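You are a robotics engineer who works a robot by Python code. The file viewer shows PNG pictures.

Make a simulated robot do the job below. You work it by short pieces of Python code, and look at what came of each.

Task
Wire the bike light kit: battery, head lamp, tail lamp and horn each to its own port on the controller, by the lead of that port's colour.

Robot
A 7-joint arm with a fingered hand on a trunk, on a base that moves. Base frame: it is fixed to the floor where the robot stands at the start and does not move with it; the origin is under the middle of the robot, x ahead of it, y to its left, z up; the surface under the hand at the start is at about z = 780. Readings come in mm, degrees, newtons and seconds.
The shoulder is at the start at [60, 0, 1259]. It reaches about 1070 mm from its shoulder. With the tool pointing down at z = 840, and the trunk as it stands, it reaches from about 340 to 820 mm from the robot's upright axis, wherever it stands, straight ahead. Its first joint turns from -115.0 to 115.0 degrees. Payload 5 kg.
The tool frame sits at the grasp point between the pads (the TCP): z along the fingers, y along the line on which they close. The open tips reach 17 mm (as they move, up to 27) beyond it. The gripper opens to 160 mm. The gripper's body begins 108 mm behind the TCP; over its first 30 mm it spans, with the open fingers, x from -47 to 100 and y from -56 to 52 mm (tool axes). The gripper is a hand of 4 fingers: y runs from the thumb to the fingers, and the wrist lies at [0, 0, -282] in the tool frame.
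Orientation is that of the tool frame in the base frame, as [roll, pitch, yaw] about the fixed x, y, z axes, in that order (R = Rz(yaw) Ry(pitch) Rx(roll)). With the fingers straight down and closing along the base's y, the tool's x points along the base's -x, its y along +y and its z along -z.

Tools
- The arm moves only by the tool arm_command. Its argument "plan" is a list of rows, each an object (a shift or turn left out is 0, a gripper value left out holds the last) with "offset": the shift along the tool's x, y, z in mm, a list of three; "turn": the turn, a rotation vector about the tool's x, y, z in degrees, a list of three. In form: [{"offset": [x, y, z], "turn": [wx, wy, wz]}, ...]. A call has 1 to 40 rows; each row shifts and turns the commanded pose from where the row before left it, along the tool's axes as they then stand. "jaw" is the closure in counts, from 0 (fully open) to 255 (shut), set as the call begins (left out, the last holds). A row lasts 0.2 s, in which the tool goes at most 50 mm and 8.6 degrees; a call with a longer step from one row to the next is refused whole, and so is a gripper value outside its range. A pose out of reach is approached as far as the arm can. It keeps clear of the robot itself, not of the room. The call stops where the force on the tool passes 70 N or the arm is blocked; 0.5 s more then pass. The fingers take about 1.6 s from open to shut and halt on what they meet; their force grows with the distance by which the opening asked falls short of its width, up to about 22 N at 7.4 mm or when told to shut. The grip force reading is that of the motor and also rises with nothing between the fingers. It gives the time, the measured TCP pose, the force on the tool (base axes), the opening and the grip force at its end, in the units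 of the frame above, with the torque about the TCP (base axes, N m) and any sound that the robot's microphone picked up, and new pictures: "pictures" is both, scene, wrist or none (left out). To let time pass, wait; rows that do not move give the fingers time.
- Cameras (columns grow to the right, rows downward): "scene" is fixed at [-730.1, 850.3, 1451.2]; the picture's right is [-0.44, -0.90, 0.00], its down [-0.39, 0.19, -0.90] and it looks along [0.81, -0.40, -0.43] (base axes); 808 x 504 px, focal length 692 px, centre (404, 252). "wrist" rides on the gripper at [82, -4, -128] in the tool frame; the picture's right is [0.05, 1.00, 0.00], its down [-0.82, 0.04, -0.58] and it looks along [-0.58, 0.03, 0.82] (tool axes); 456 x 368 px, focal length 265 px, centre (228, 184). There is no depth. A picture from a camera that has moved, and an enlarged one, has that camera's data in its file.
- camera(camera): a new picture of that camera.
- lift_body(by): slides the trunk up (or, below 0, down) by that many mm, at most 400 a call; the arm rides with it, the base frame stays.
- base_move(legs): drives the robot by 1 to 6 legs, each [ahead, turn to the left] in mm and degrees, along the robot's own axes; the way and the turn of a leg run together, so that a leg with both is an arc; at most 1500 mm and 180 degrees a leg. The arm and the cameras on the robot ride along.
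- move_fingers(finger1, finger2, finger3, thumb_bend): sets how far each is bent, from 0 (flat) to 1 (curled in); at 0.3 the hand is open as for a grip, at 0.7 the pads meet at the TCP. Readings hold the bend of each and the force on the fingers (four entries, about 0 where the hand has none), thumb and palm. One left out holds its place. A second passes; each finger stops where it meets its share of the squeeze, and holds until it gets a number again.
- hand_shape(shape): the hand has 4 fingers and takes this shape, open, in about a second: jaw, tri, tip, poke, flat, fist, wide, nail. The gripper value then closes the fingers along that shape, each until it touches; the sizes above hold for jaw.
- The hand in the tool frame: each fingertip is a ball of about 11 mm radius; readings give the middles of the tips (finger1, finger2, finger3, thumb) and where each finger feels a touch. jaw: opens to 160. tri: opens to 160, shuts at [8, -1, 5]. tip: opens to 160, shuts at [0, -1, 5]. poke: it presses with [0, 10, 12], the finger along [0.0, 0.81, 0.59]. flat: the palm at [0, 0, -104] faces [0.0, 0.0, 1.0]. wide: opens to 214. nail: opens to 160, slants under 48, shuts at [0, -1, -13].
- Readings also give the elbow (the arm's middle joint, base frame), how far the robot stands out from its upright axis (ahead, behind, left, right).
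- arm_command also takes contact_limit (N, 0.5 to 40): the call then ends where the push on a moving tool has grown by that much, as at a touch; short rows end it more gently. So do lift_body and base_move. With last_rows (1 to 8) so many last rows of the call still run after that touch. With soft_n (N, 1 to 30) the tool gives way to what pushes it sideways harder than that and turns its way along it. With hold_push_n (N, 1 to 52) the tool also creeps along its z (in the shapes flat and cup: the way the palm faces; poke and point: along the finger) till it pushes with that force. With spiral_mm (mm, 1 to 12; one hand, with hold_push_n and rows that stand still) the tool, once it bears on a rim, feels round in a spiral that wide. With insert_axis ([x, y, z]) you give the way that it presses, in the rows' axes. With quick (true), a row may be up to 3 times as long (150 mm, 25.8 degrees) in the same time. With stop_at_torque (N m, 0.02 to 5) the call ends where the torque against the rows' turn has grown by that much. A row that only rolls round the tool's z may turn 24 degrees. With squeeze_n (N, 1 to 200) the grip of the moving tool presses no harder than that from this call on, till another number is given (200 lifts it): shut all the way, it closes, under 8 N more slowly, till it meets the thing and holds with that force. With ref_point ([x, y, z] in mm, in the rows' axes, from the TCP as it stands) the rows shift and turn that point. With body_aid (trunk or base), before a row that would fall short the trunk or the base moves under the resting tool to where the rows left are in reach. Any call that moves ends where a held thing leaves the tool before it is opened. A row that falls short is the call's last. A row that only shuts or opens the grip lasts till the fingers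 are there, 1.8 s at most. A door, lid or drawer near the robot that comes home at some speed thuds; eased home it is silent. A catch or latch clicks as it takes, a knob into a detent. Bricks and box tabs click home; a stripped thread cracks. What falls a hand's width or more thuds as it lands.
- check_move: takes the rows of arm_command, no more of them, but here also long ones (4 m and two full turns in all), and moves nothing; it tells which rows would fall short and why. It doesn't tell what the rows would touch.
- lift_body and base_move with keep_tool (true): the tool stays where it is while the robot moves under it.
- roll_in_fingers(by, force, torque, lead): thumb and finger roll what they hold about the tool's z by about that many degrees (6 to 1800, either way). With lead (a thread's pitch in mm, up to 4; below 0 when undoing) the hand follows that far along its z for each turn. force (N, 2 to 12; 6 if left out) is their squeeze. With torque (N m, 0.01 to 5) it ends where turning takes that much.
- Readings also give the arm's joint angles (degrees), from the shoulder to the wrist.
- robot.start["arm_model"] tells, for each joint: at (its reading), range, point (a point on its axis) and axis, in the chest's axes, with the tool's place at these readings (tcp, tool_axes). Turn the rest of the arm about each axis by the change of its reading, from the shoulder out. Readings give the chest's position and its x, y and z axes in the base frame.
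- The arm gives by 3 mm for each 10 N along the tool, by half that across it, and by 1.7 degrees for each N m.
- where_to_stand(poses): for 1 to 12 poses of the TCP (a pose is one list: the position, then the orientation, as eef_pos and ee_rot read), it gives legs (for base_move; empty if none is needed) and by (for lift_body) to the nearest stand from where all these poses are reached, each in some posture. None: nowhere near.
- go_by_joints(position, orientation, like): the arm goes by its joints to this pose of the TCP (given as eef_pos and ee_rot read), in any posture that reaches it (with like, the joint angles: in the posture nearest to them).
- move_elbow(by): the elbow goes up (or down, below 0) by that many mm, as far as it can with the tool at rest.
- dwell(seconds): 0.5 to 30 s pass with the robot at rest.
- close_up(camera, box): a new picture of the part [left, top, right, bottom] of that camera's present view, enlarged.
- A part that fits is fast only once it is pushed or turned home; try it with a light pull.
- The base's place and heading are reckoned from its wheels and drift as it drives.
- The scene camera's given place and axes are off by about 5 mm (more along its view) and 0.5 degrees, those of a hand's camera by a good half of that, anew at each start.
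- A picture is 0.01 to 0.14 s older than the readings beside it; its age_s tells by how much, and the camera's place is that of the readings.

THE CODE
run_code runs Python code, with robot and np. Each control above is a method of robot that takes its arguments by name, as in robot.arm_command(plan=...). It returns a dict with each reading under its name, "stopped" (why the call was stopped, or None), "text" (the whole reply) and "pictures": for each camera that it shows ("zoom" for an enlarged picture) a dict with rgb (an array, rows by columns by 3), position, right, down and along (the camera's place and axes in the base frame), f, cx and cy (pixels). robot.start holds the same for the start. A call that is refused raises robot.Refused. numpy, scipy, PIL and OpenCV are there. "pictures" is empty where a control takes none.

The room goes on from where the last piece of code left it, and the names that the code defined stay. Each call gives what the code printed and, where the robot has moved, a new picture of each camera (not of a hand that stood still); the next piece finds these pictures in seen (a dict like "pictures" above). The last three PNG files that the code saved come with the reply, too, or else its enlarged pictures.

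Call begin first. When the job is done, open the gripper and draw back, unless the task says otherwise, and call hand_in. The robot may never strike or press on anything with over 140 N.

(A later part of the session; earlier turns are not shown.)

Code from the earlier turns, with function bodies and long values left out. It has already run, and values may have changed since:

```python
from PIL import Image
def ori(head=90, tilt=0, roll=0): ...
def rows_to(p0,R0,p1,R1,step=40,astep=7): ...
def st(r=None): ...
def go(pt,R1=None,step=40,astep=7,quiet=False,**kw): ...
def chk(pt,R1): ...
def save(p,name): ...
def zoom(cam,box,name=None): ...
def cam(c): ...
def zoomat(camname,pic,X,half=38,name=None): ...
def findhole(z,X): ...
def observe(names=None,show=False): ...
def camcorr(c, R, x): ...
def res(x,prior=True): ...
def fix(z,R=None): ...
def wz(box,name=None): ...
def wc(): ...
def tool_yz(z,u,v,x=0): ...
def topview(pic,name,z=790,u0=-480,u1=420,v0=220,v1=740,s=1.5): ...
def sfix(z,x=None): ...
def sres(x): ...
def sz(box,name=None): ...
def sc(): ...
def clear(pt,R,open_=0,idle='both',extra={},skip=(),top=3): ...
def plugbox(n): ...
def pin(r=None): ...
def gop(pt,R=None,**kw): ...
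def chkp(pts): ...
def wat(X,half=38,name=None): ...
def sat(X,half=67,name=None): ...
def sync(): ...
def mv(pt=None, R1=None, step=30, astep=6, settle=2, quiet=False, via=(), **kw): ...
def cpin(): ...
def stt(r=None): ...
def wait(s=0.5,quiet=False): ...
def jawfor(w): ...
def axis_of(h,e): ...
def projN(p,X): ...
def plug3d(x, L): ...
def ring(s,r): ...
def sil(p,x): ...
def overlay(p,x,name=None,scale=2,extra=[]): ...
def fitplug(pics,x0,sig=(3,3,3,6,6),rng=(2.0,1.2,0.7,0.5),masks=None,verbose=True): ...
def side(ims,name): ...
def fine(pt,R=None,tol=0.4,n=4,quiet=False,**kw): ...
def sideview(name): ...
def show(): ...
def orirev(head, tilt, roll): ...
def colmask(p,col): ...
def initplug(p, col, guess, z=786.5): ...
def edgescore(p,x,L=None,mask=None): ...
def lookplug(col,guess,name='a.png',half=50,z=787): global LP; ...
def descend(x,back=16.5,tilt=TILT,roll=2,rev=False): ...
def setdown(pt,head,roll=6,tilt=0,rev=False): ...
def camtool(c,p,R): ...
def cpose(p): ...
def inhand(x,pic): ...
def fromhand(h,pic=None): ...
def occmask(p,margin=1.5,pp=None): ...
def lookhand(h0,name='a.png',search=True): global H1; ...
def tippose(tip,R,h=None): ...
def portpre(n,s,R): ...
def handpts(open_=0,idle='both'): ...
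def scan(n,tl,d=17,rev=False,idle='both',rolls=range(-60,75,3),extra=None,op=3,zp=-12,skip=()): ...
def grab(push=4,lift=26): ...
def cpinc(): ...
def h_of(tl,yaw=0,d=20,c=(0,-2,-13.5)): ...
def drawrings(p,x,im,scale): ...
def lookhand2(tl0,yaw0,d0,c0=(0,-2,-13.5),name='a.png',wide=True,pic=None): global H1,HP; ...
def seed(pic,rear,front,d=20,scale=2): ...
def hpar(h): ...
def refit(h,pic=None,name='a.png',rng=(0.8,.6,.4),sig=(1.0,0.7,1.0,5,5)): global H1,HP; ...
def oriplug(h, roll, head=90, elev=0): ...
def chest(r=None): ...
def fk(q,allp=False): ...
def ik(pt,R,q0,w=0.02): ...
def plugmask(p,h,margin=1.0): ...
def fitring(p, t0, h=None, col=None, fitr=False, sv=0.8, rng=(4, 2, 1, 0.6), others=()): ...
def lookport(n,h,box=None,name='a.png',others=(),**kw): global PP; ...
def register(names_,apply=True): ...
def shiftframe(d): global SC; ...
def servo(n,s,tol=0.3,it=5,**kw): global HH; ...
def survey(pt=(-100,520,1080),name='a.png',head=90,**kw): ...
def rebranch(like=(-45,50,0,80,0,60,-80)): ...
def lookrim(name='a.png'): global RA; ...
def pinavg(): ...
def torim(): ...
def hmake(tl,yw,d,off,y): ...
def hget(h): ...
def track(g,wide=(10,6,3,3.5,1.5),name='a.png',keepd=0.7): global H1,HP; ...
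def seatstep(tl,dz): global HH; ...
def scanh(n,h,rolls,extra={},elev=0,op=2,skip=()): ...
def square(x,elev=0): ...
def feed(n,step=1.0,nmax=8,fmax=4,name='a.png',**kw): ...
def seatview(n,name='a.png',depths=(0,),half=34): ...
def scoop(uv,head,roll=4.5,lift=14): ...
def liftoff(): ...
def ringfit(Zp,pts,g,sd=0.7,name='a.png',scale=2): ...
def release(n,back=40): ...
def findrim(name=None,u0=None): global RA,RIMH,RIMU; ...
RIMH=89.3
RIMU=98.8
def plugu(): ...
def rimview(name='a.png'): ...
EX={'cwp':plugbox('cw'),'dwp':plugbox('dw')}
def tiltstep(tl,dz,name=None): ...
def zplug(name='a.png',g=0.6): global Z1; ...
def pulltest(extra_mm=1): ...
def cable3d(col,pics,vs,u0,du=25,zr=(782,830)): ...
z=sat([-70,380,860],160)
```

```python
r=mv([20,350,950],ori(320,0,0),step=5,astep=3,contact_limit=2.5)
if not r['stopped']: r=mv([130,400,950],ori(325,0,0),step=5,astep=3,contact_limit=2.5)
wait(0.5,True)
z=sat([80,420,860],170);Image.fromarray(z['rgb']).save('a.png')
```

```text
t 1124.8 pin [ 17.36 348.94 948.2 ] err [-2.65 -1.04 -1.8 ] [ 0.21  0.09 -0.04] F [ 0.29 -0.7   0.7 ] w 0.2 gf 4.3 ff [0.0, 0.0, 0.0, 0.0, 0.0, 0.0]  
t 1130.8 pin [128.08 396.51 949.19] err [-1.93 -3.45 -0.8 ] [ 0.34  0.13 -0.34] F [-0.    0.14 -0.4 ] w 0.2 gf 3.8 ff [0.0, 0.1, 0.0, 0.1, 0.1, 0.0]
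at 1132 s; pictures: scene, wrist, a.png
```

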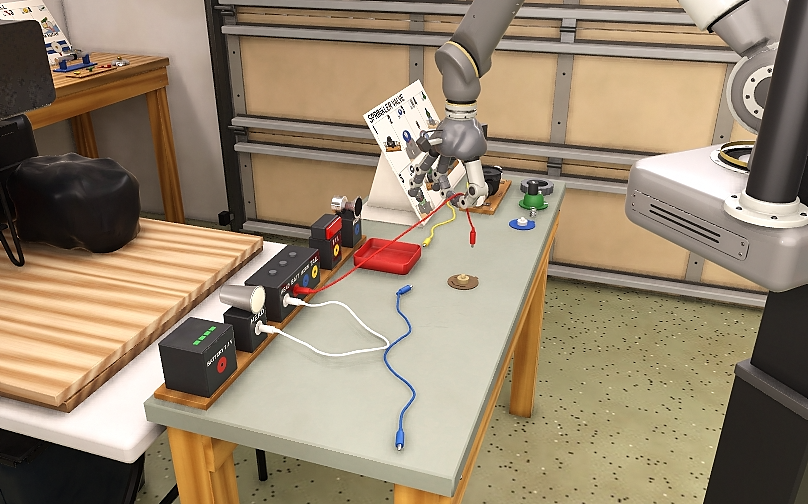

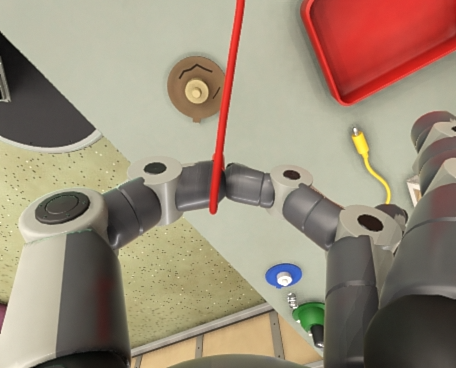

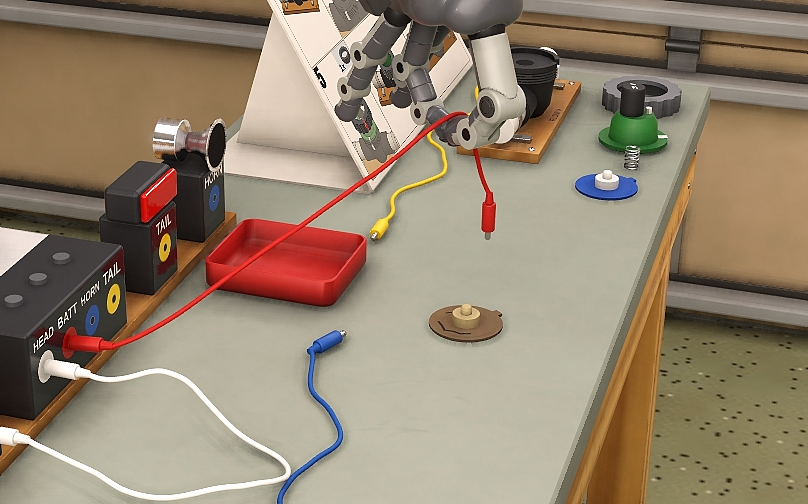

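```python
r=mv([216,383,875],ori(318,0,3),via=[([185,395,925],None)],step=5,astep=3,contact_limit=2.5)
wait(0.5,True)
z=sat([200,390,830],90);Image.fromarray(z['rgb']).save('a.png')
```

```text
t 1137.0 pin [162.19 393.64 933.19] err [0. 0. 0.] [0. 0. 0.] F [-2.43  1.95  0.1 ] w 0.2 gf 3.8 ff [0.1, 0.0, 0.0, 0.0, 0.1, 0.0] STOP: stopped in row 10: the force on the tool changed by as much as was asked; the commanded pose now lies on the row's line, as far along as the tool got
at 1138 s; pictures: scene, wrist, a.png
```

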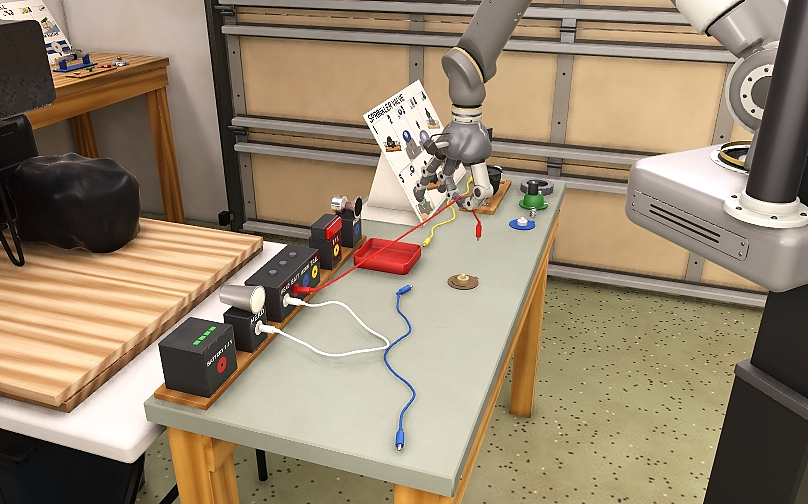

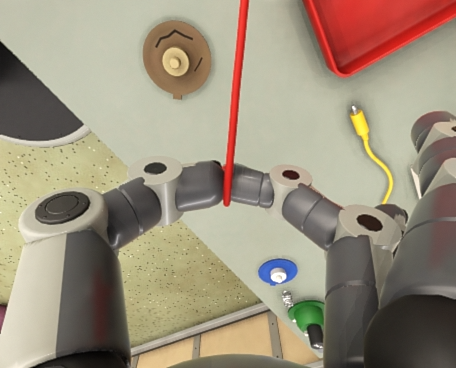

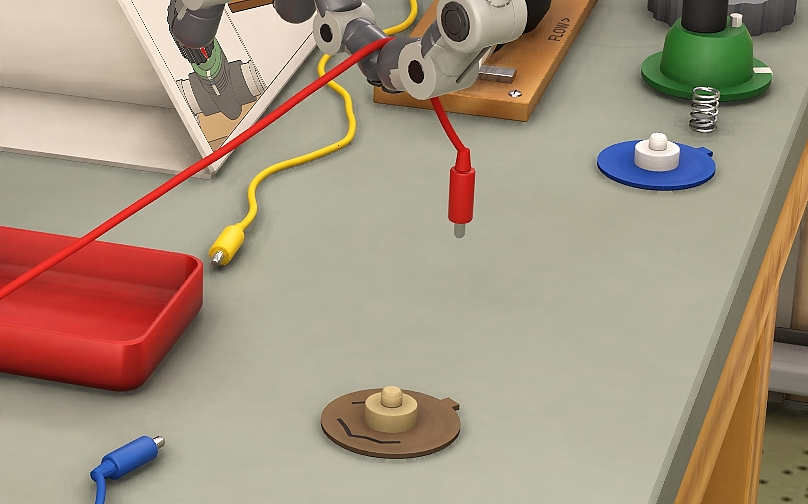

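```python
mv(cpin()+[-5,4,-4],step=4,quiet=True)
mv([180,402,890],ori(322,0,3),step=5,astep=3,contact_limit=2.5)
mv([176,405,876],step=3,quiet=True)
mv([152,422,860],step=3)
z=sat([190,400,820],90);Image.fromarray(z['rgb']).save('a.png')
mv([150,424,838],step=3,contact_limit=2.5)
z=sat([190,400,820],90);Image.fromarray(z['rgb']).save('b.png')
```

```text
t 1143.0 pin [180.55 402.22 890.22] err [0.54 0.22 0.21] [-0.08  0.06  0.06] F [-1.84  0.54 -0.4 ] w 0.2 gf 3.7 ff [0.0, 0.0, 0.0, 0.0, 0.0, 0.0]  
t 1147.9 pin [152.66 422.34 861.52] err [0.66 0.33 1.51] [-0.08  0.06  0.06] F [-0.7  -0.57  0.  ] w 0.2 gf 3.8 ff [0.0, 0.1, 0.1, 0.1, 0.0, 0.0]  
t 1150.7 pin [150.24 424.71 840.32] err [0.22 0.71 2.31] [-0.02  0.14  0.06] F [ 0.5  -0.63  0.9 ] w 0.2 gf 4.3 ff [0.0, 0.0, 0.1, 0.0, 0.0, 0.0]
at 1151 s; pictures: scene, wrist, a.png, b.png
```

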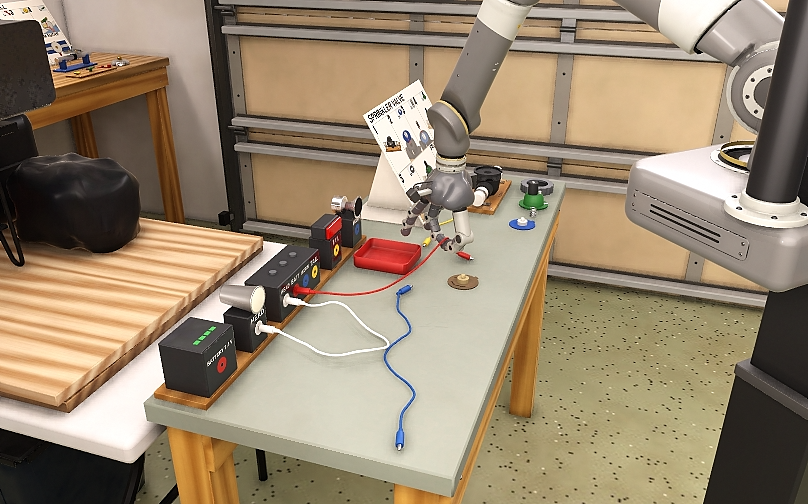

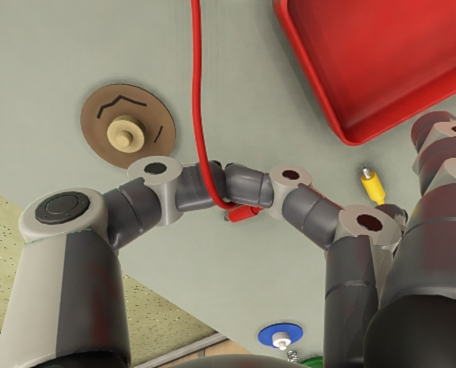

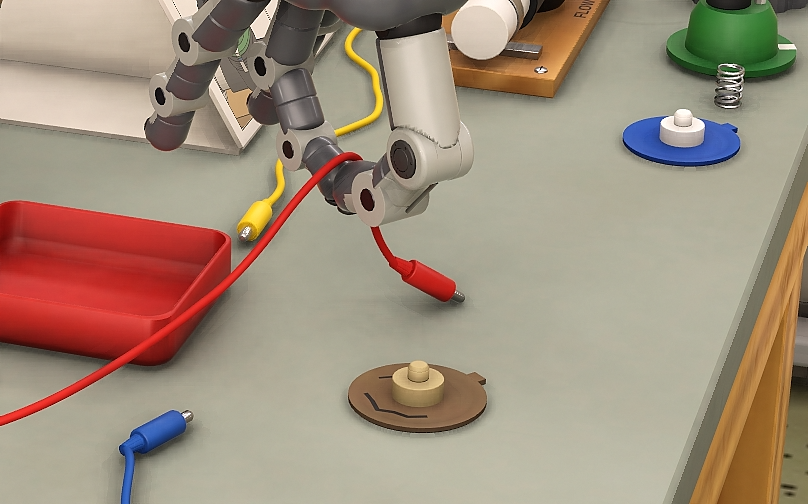

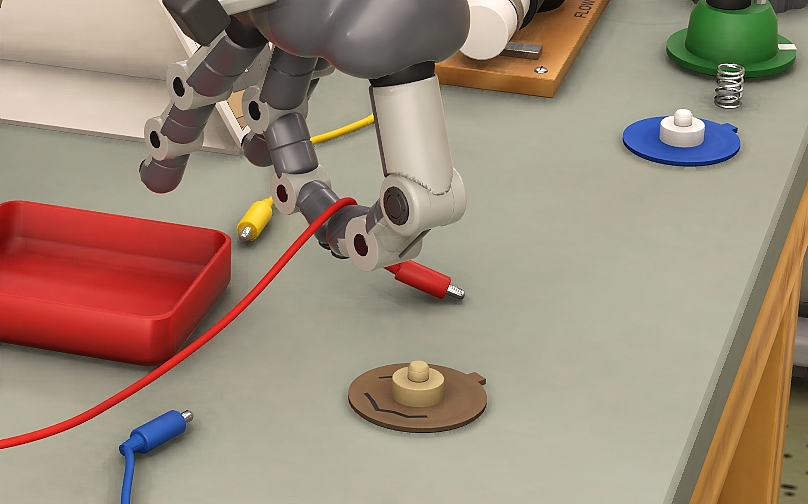

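```python
mv(jaw=jawfor(60),settle=9,quiet=True);wait(1,True)
z=sat([150,420,820],130);Image.fromarray(z['rgb']).save('b.png')
```

```text
at 1155 s; pictures: scene, wrist, b.png
```

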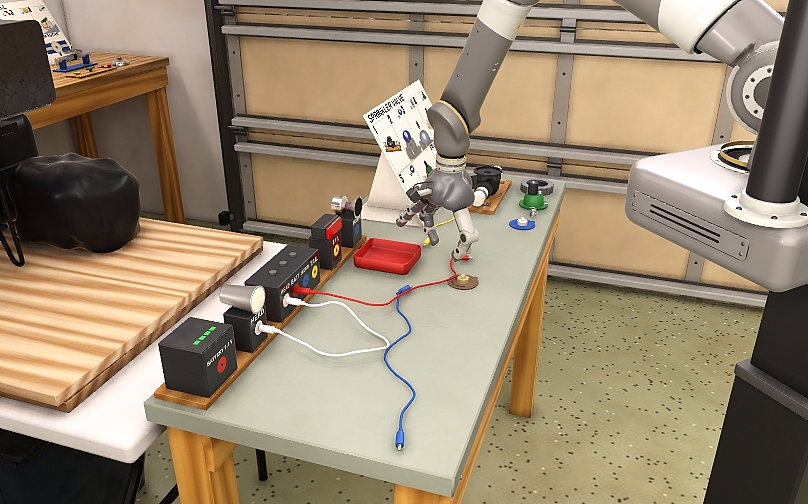

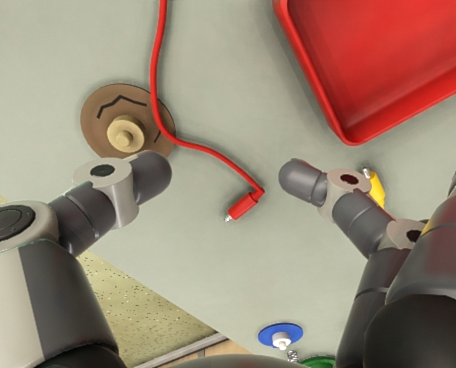

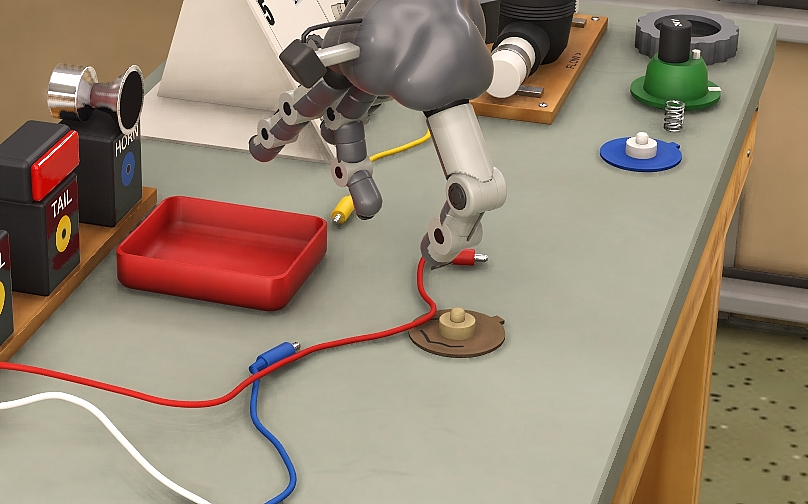

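```python
mv(cpin()+[0,0,40],step=10,quiet=True)
mv([205,400,838],ori(270,0,0.5),via=[([205,400,880],ori(270,0,0.5))],step=15,jaw=jawfor(24))
wait(0.5,True);A=wc();topview(A,'b.png',z=785,u0=90,u1=290,v0=330,v1=480,s=4.5)
x=lookplug('r',[205,398,268]);print(x)
```

```text
t 1158.9 pin [206.75 399.48 839.38] err [ 1.76 -0.53  1.39] [-0.1  -0.1   0.06] F [-0.22  0.49  0.8 ] w 23.8 gf 0.1 ff [0.0, 0.0, 0.1, 0.1, 0.0, 0.0]  
init [217.46 386.49 787.   280.     0.  ] (np.float64(5.032103628519485), array([217.37, 386.99, 787.  , 280.  ,   0.  ]))
fit [217.47 387.27 786.52 280.86  -1.58] med resid mm [0.07]
[217.47 387.27 786.52 280.86  -1.58]
at 1159 s; pictures: scene, wrist, b.png, a.png
```

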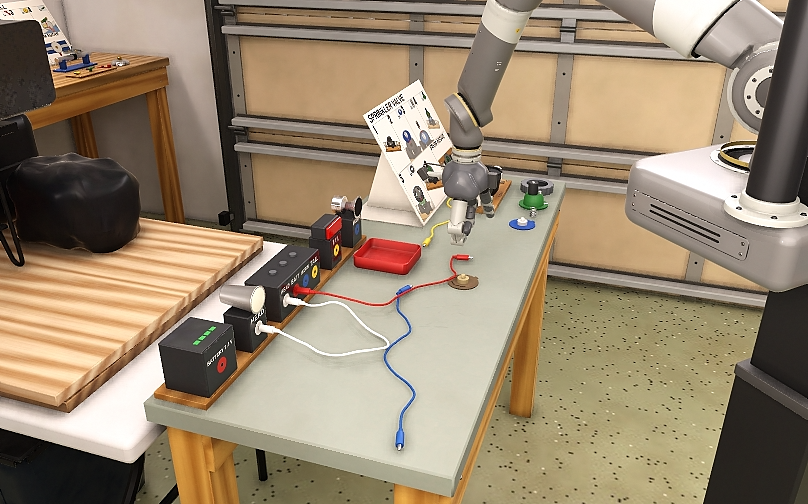

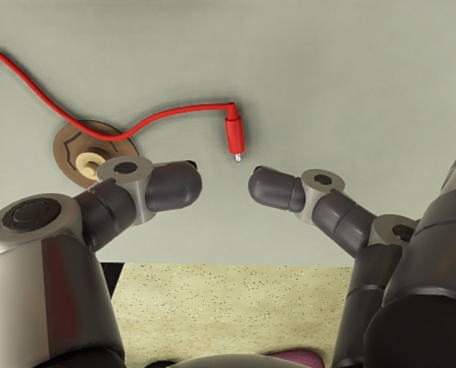

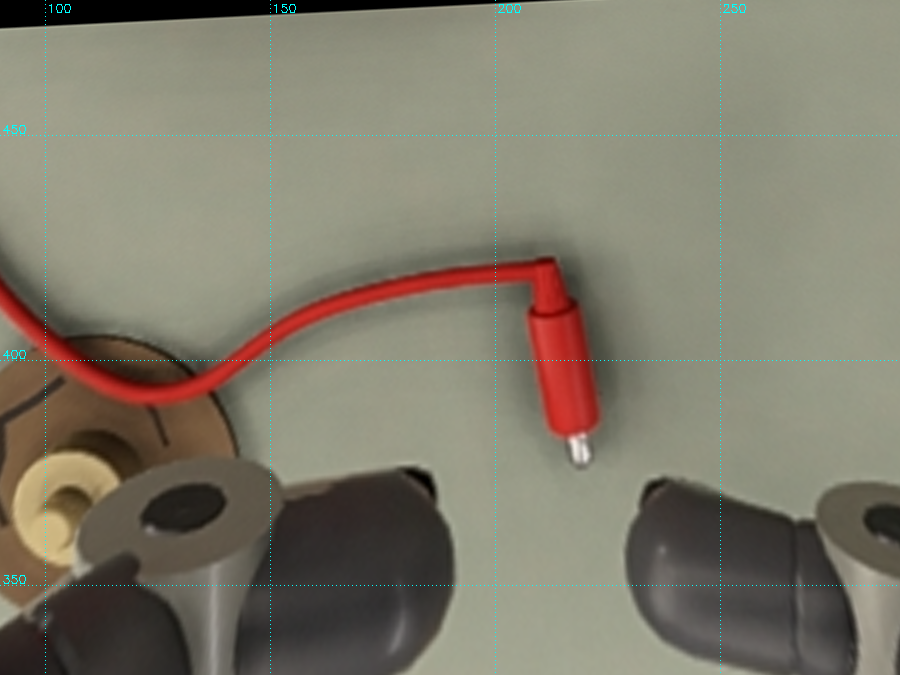

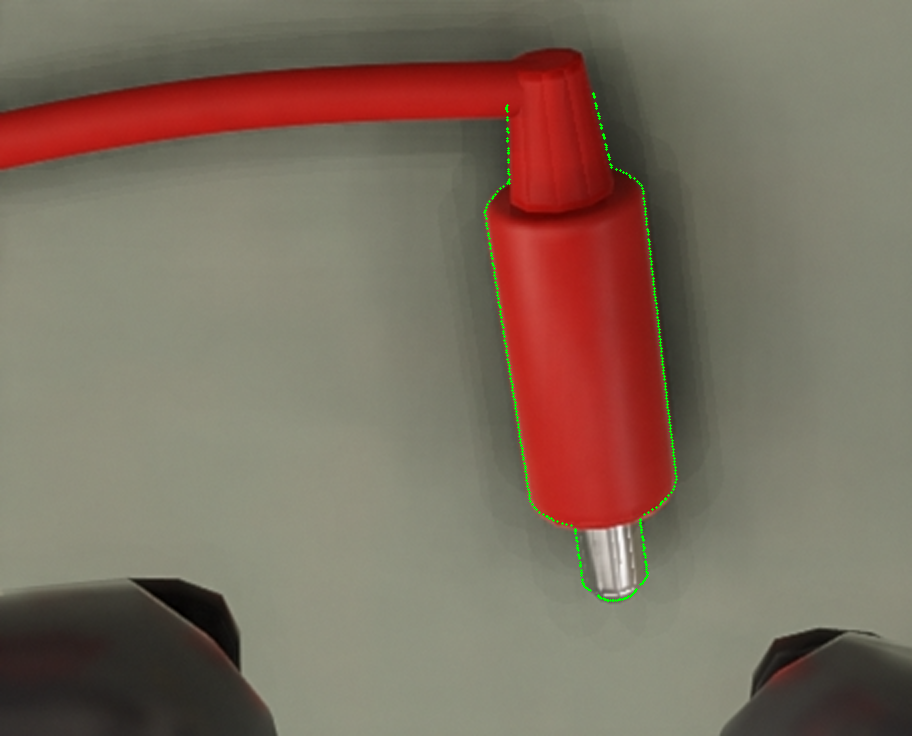

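```python
descend(x,back=17.5,tilt=0,roll=0.5)
grab(lift=30)
mv(cpin()+[-8,5,70],step=8,quiet=True)
COL='r'
HH=lookhand((np.array([-18,-1,-7.]),np.array([-1,0,0.])),name=None)
HH=track(hget(HH),wide=(4,3,1.5,1.5,1),name='a.png')
z=sat([150,420,830],130);Image.fromarray(z['rgb']).save('b.png')
```

```text
t 1164.4 pin [214.51 403.83 785.69] err [0. 0. 0.] [0. 0. 0.] F [ 0.92 -0.34  1.3 ] w 24.0 gf 0.1 ff [0.1, 0.1, 0.0, 0.0, 1.7, 0.1] STOP: stopped in row 11: the force on the tool changed by as much as was asked; the commanded pose now lies on the row's line, as far along as the tool got {'touch': [None, None, None, [0.0, -25.0, -2.1]]}
off target [ 0.28 -0.63]
nail [[30.4, 124.8, -15.0], [0.5, 22.1, -12.6], [-30.4, 124.2, -14.4], [0.2, -23.9, -13.9]] w 24.0 gf 0.1 [0.1, 0.1, 0.0, 0.0, 1.7, 0.1] [None, None, None, [0.0, -25.0, -2.1]]
nail [[30.4, 124.8, -15.0], [0.5, 22.1, -12.6], [-30.4, 124.2, -14.4], [0.2, -23.9, -13.9]] w 24.0 gf 0.0 [0.0, 0.0, 0.0, 0.0, 3.0, 0.0] [None, None, None, [-0.3, -24.3, -1.8]]
nail [[29.5, 113.0, -6.5], [-0.4, 11.5, -12.4], [-29.5, 112.9, -4.9], [0.4, -16.6, -15.6]] w 7.2 gf 4.9 [3.8, 3.0, 3.8, 0.1, 3.2, 0.0] [[29.5, 112.5, 3.3], [-0.3, 3.6, -9.6], [-30.0, 112.5, 2.6], [-0.9, -7.0, -10.9]]
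nail [[30.5, 100.2, 1.6], [-0.4, 11.5, -12.4], [-30.1, 101.0, 1.4], [0.4, -16.6, -15.6]] w 7.2 gf 5.0 [0.0, 3.0, 0.0, 0.1, 3.2, 0.0] [None, [0.1, 3.9, -10.0], None, [-0.3, -6.4, -11.6]]
in hand [-20.08  -0.68  -7.4 ] tip [-29.56  -0.64  -8.01] tilt -3.7 yaw 0.3
   tilt -0.6 yaw 0.3 d 18.4 off -6.2 y -0.8 tip [-28.92  -0.64  -7.83]
at 1174 s; pictures: scene, wrist, a.png, b.png
```

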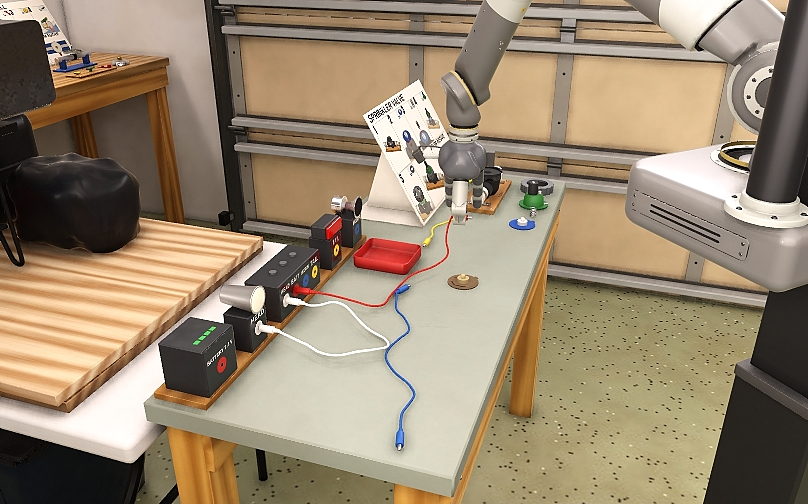

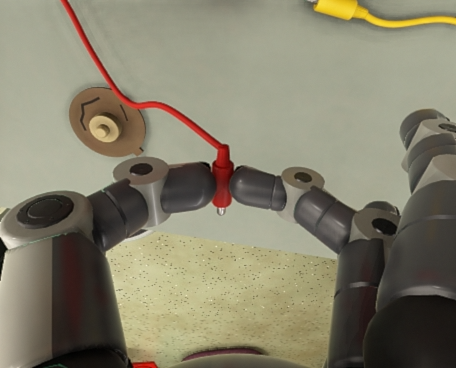

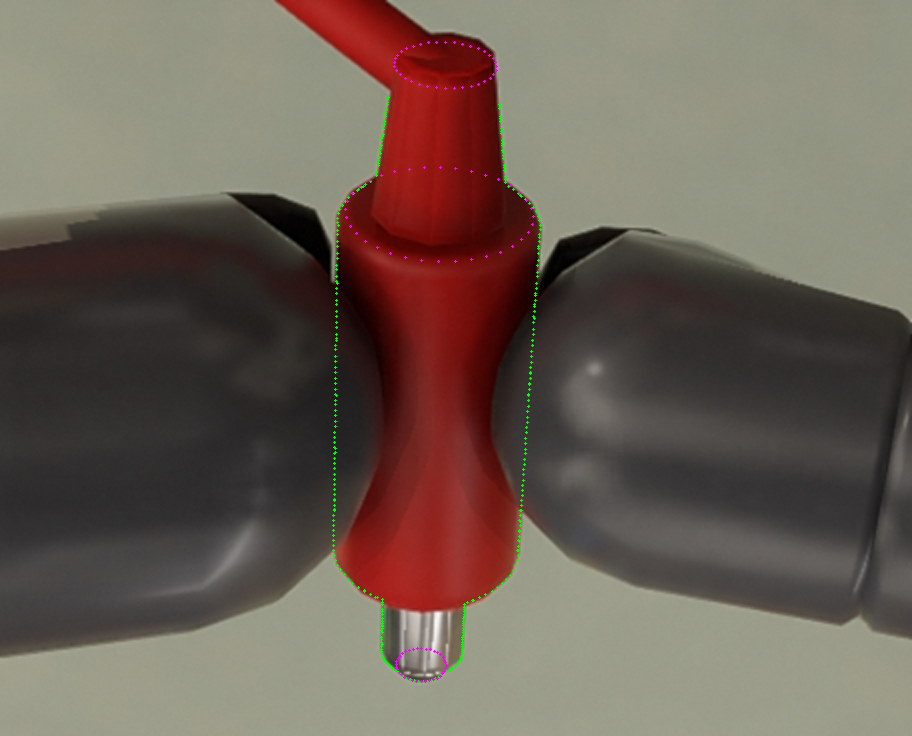

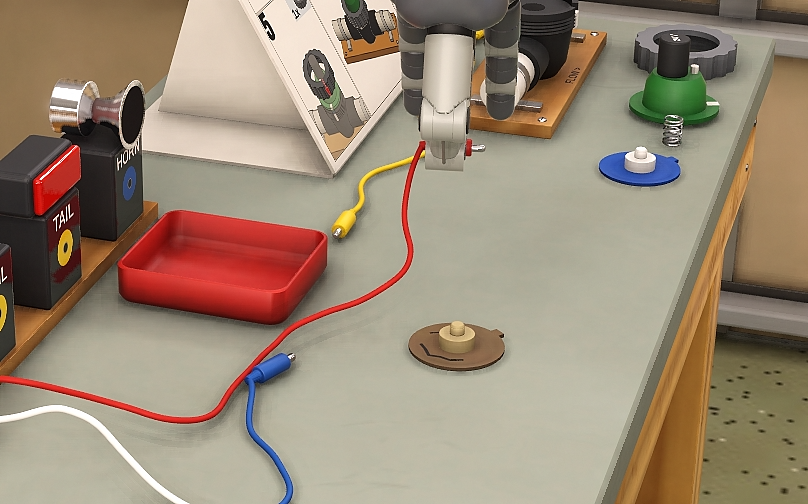

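```python
mv([RIMU-12,558,833],ori(90,2,0),via=[([170,440,940],ori(330,0,0)),([105,500,930],ori(40,0,0)),([RIMU-12,545,880],ori(85,0,0))],step=12,astep=5)
wait(0.5,True)
d=findrim('a.png');print(d)
z=sat([20,480,820],170);Image.fromarray(z['rgb']).save('b.png')
```

```text
t 1182.7 pin [ 85.03 557.1  832.  ] err [-1.77 -0.89 -1.  ] [0.1  0.   0.06] F [-0.22  0.63 -0.5 ] w 7.2 gf 5.1 ff [0.0, 3.0, 0.1, 0.0, 3.1, 0.0]  {'touch': [None, [0.7, 4.3, -10.4], None, [-0.2, -6.4, -10.9]]}
rim u 96.5 head 89.2 n 25 plug u 84.1
12.462542265984396
at 1183 s; pictures: scene, wrist, a.png, b.png
```

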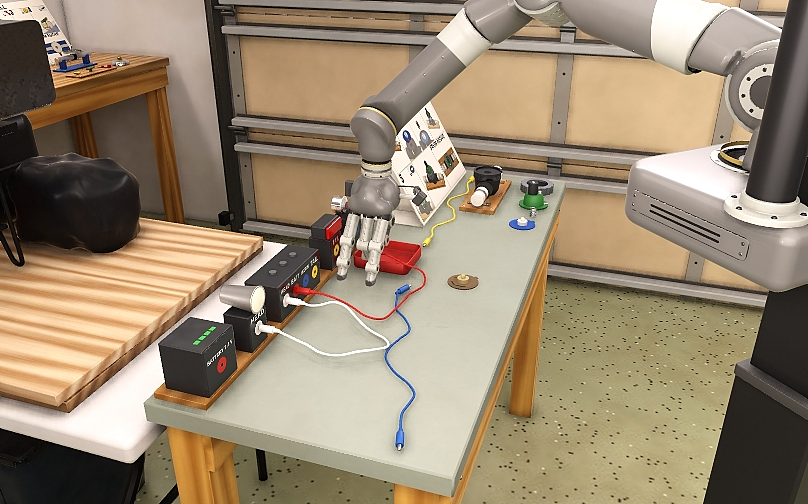

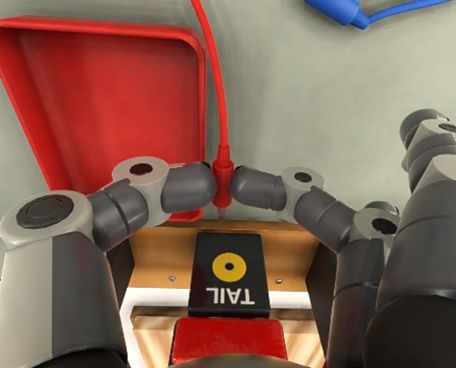

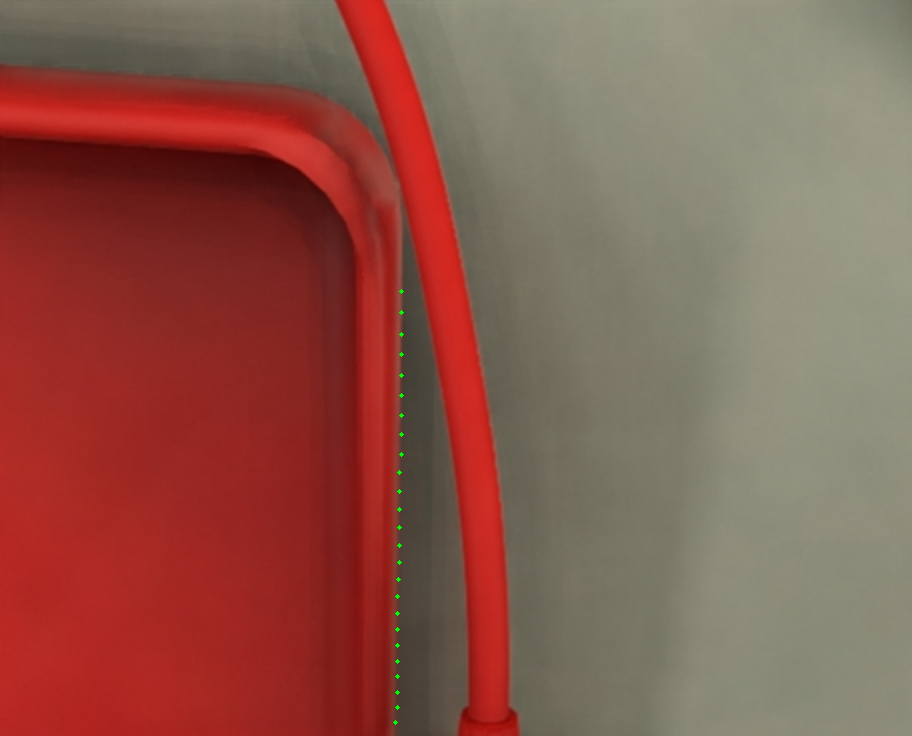

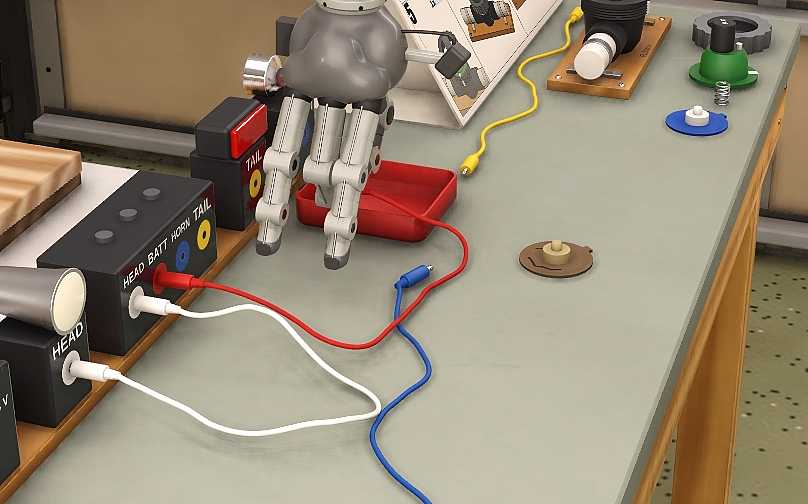

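```python
mv(cpin()+[13.8,2,822-pin()[2]],ori(RIMH,2,0),step=4,settle=3)
wait(0.5,True);rimview()
for tl in (36,42):
    print('tilt',tl);scanh('dr',hmake(tl,0,16,-1,-1),(24,27,30,33,36),extra=EX)
```

```text
t 1184.9 pin [100.29 558.82 822.09] err [-0.32 -1.18 -0.81] [0.   0.1  0.21] F [0.07 0.35 0.3 ] w 7.2 gf 5.3 ff [0.0, 3.0, 0.0, 0.0, 3.1, 0.0]  {'touch': [None, [-0.3, 4.8, -10.1], None, [1.1, -7.1, -11.3]]}
plug u [ 99.53 559.37 821.66]
tilt 36
24 [(4.7, 'bat', 'th'), (4.8, 'bat', 'f2'), (10.1, 'bat', 'f3'), (12.4, 'board', 'th')]
27 [(4.7, 'bat', 'th'), (4.8, 'bat', 'f2'), (10.2, 'bat', 'f3'), (10.5, 'board', 'th')]
30 [(4.7, 'bat', 'th'), (4.8, 'bat', 'f2'), (8.7, 'board', 'th'), (11.0, 'bat', 'f3')]
33 [(4.7, 'bat', 'th'), (4.8, 'bat', 'f2'), (7.0, 'board', 'th'), (11.9, 'bat', 'f3')]
36 [(4.7, 'bat', 'th'), (4.8, 'bat', 'f2'), (5.5, 'board', 'th'), (13.0, 'bat', 'f3')]
tilt 42
24 [(4.7, 'bat', 'f2'), (4.7, 'bat', 'th'), (11.2, 'bat', 'f3'), (12.2, 'board', 'th')]
27 [(4.7, 'bat', 'f2'), (4.7, 'bat', 'th'), (10.4, 'board', 'th'), (11.4, 'bat', 'f3')]
30 [(4.7, 'bat', 'f2'), (4.7, 'bat', 'th'), (8.6, 'board', 'th'), (12.0, 'bat', 'f3')]
33 [(4.7, 'bat', 'f2'), (4.7, 'bat', 'th'), (7.0, 'board', 'th'), (12.8, 'bat', 'f3')]
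36 [(4.7, 'bat', 'f2'), (4.7, 'bat', 'th'), (5.5, 'board', 'th'), (14.1, 'bat', 'f3')]
at 1185 s; pictures: scene, wrist, a.png
```

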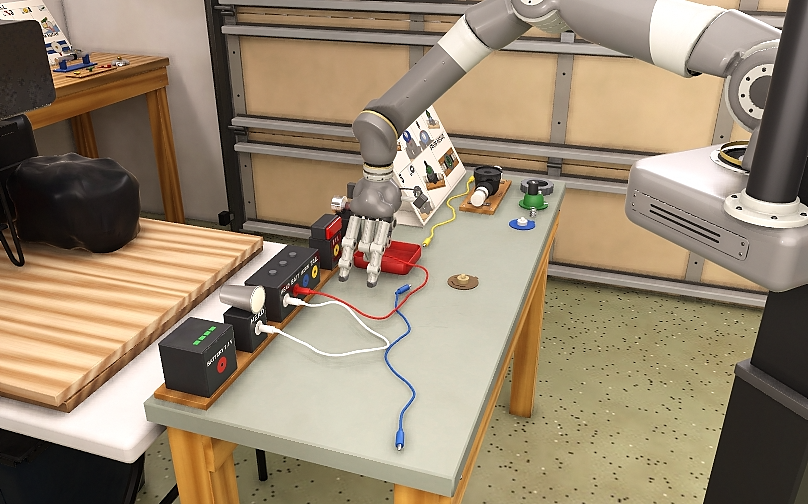

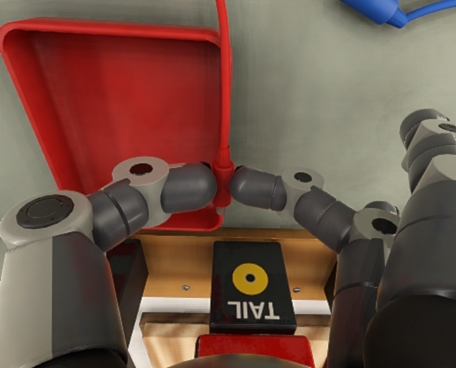

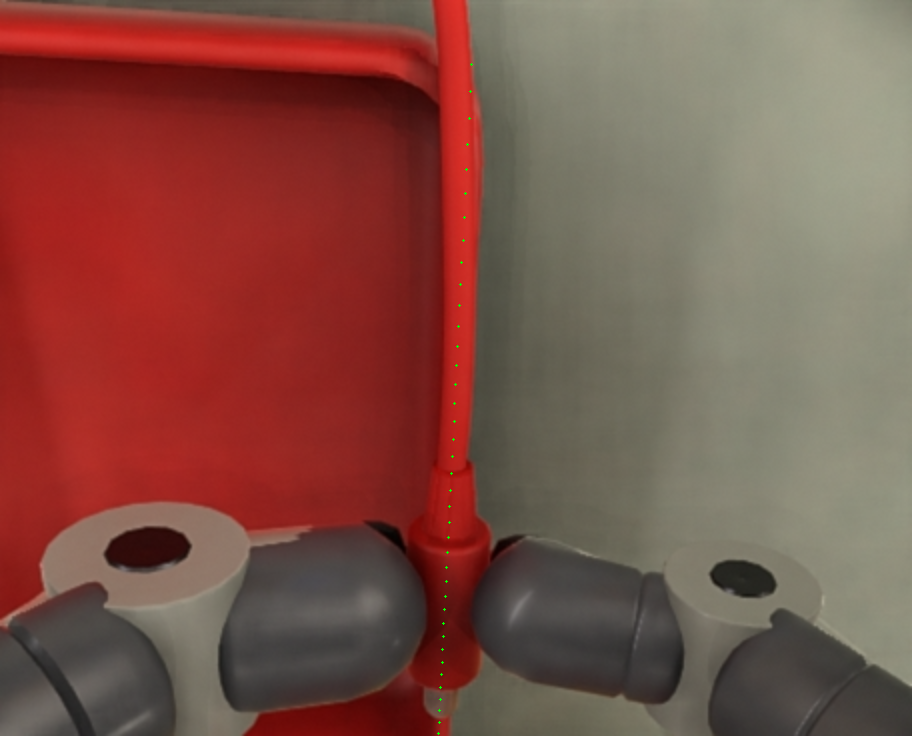

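```python
r=mv(cpin()+[-0.6,0,-14],step=1,contact_limit=2.5,settle=0);show();print(pinavg());rimview('b.png')
PIN=np.array([-0.5,-1.5,-13.5]);RH=RIMH
mv(squeeze_n=2,quiet=True)
tiltstep(12,-3)
tiltstep(22,-1.3)
tiltstep(31,-0.8,'a.png')
```

```text
t 1188.7 pin [ 98.58 560.22 812.59] err [0. 0. 0.] [0. 0. 0.] F [-0.99 -0.29  1.4 ] w 7.6 gf 4.6 ff [0.1, 3.8, 0.1, 0.0, 4.2, 0.0] STOP: stopped in row 14: the force on the tool changed by as much as was asked; the commanded pose now lies on the row's line, as far along as the tool got {'touch': [None, [-0.2, 3.2, -9.8], None, [-0.4, -7.0, -10.9]]}
nail [[30.5, 100.2, 1.6], [0.4, 11.7, -12.7], [-30.1, 101.0, 1.4], [0.4, -16.6, -15.6]] w 7.6 gf 4.6 [0.1, 3.8, 0.1, 0.0, 4.2, 0.0] [None, [-0.2, 3.2, -9.8], None, [-0.4, -7.0, -10.9]]
[ 98.62 559.8  812.82]
plug u [ 97.95 559.4  813.04]
tl 12 F [ 0.06 -0.11  5.37] w 7.5 pin [ 99.8  559.65 818.44] cmd [ 98.59 560.49 816.11] touch [None, [0.4, 4.4, -9.5], None, [0.4, -7.0, -10.4]]
tl 22 F [ 0.46 -0.84  6.39] w 8.5 pin [ 98.75 559.78 817.38] cmd [ 98.59 560.49 814.81] touch [None, [1.6, 3.9, -11.1], None, [1.6, -7.1, -12.3]]
tl 31 F [ 1.17 -0.23  5.06] w 8.6 pin [ 99.31 560.5  816.13] cmd [ 98.59 560.49 814.01] touch [None, [0.4, 4.7, -10.6], None, [1.6, -7.1, -12.8]]
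at 1195 s; pictures: scene, wrist, b.png, a.png
```

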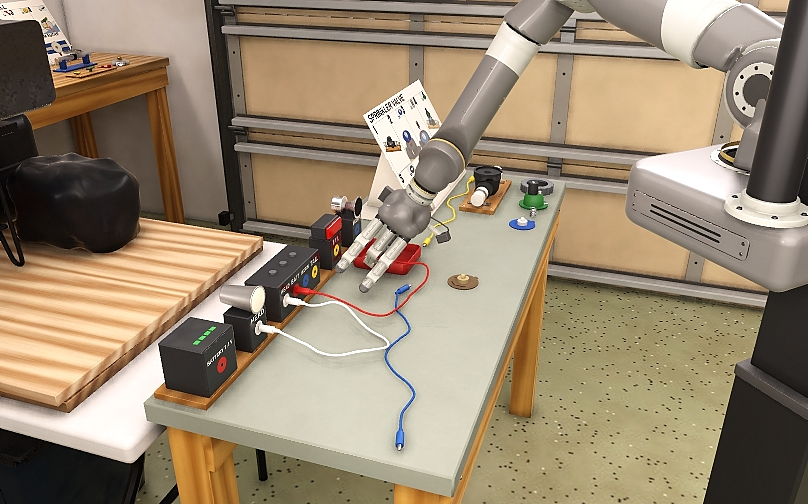

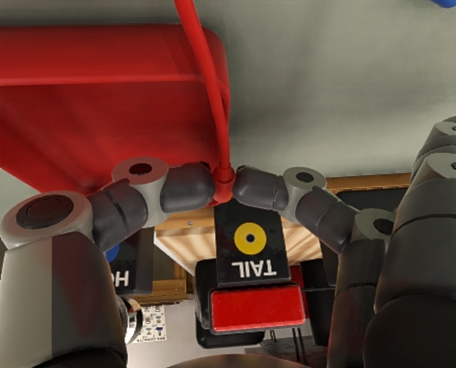

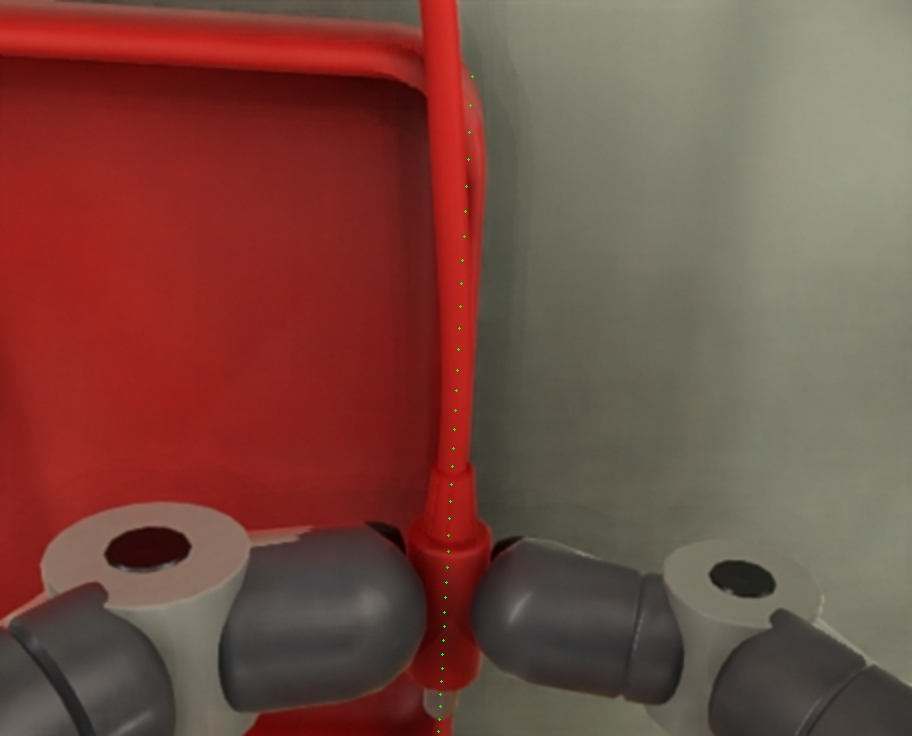

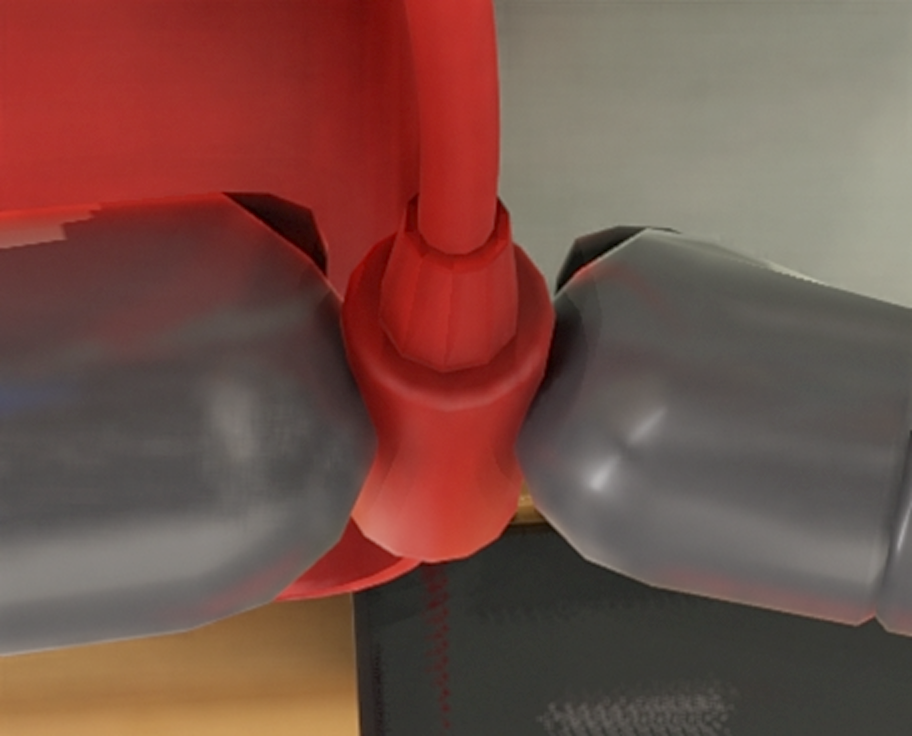

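```python
tiltstep(37,0.1,'a.png');show()
```

```text
tl 37 F [ 0.35 -0.56  3.53] w 8.5 pin [ 98.1  559.45 814.67] cmd [ 98.59 560.49 814.11] touch [None, [0.0, 4.5, -13.3], None, [0.9, -7.1, -13.6]]
nail [[30.2, 113.9, -5.5], [-0.3, 12.3, -11.6], [-29.1, 114.8, -6.6], [-0.5, -18.2, -13.9]] w 8.5 gf 2.1 [0.0, 3.4, 0.0, 0.1, 3.7, 0.1] [None, [0.0, 4.5, -13.3], None, [0.9, -7.1, -13.6]]
at 1197 s; pictures: scene, wrist, a.png
```

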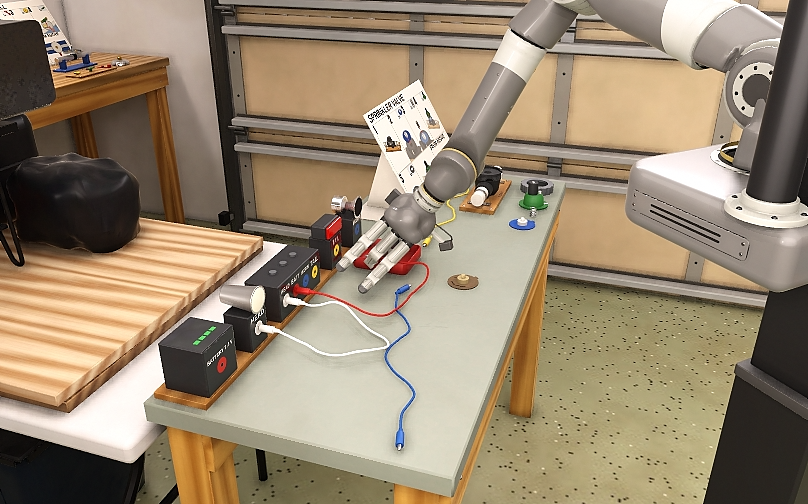

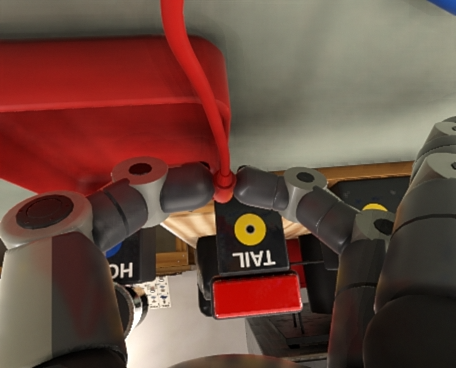

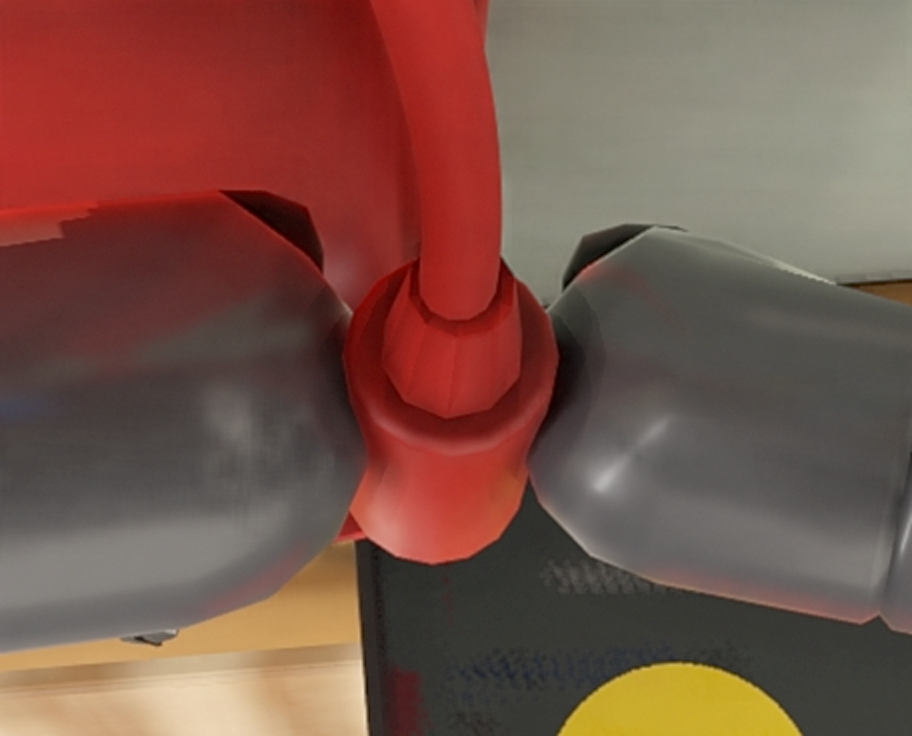

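```python
liftoff()
mv(cpin()+[-40,-10,25],step=8,quiet=True);wait(0.5,True);show()
HH=track([35,0,18.5,0,-0.3],wide=(4,3,0.5,1.5,1),keepd=0.4,name='b.png')
zplug()
```

```text
nail [[29.6, 107.1, -0.4], [-0.3, 12.3, -11.6], [-30.7, 101.8, 1.7], [-0.5, -18.2, -13.9]] w 6.7 gf 5.3 [0.0, 4.4, 0.0, 0.1, 4.5, 0.0] [None, [-0.3, 4.0, -12.3], None, [0.0, -7.7, -12.8]]
nail [[29.6, 99.6, 1.8], [-0.3, 12.3, -11.6], [-29.4, 100.2, 1.9], [-0.5, -18.2, -13.9]] w 6.7 gf 4.5 [0.0, 4.4, 0.0, 0.1, 4.5, 0.0] [None, [0.3, 4.1, -11.7], None, [-0.5, -7.5, -12.6]]
nail [[29.9, 94.7, 5.1], [-0.1, 12.1, -12.4], [-30.2, 95.5, 4.3], [-0.5, -18.2, -13.9]] w 6.2 gf 9.6 [0.0, 8.4, 0.0, 0.0, 8.6, 0.0] [None, [0.6, 4.2, -11.4], None, [0.5, -8.2, -13.6]]
nail [[29.9, 95.1, 5.4], [-0.1, 12.1, -12.4], [-30.1, 94.9, 3.9], [0.2, -16.9, -14.5]] w 5.6 gf 21.8 [0.0, 19.5, 0.0, 0.0, 19.6, 0.0] [None, [0.3, 4.3, -11.4], None, [-0.2, -7.3, -13.1]]
nail [[29.9, 95.1, 5.4], [-0.1, 12.1, -12.4], [-30.1, 94.9, 3.9], [0.2, -16.9, -14.5]] w 5.6 gf 22.5 [0.1, 19.5, 0.1, 0.0, 19.6, 0.0] [None, [-0.7, 3.7, -11.8], None, [0.5, -7.3, -12.9]]
   tilt 34.6 yaw -2.5 d 18.9 off 0.0 y -0.2 tip [-24.41  -1.5    2.34]
at 1204 s; pictures: scene, wrist, b.png, a.png
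```

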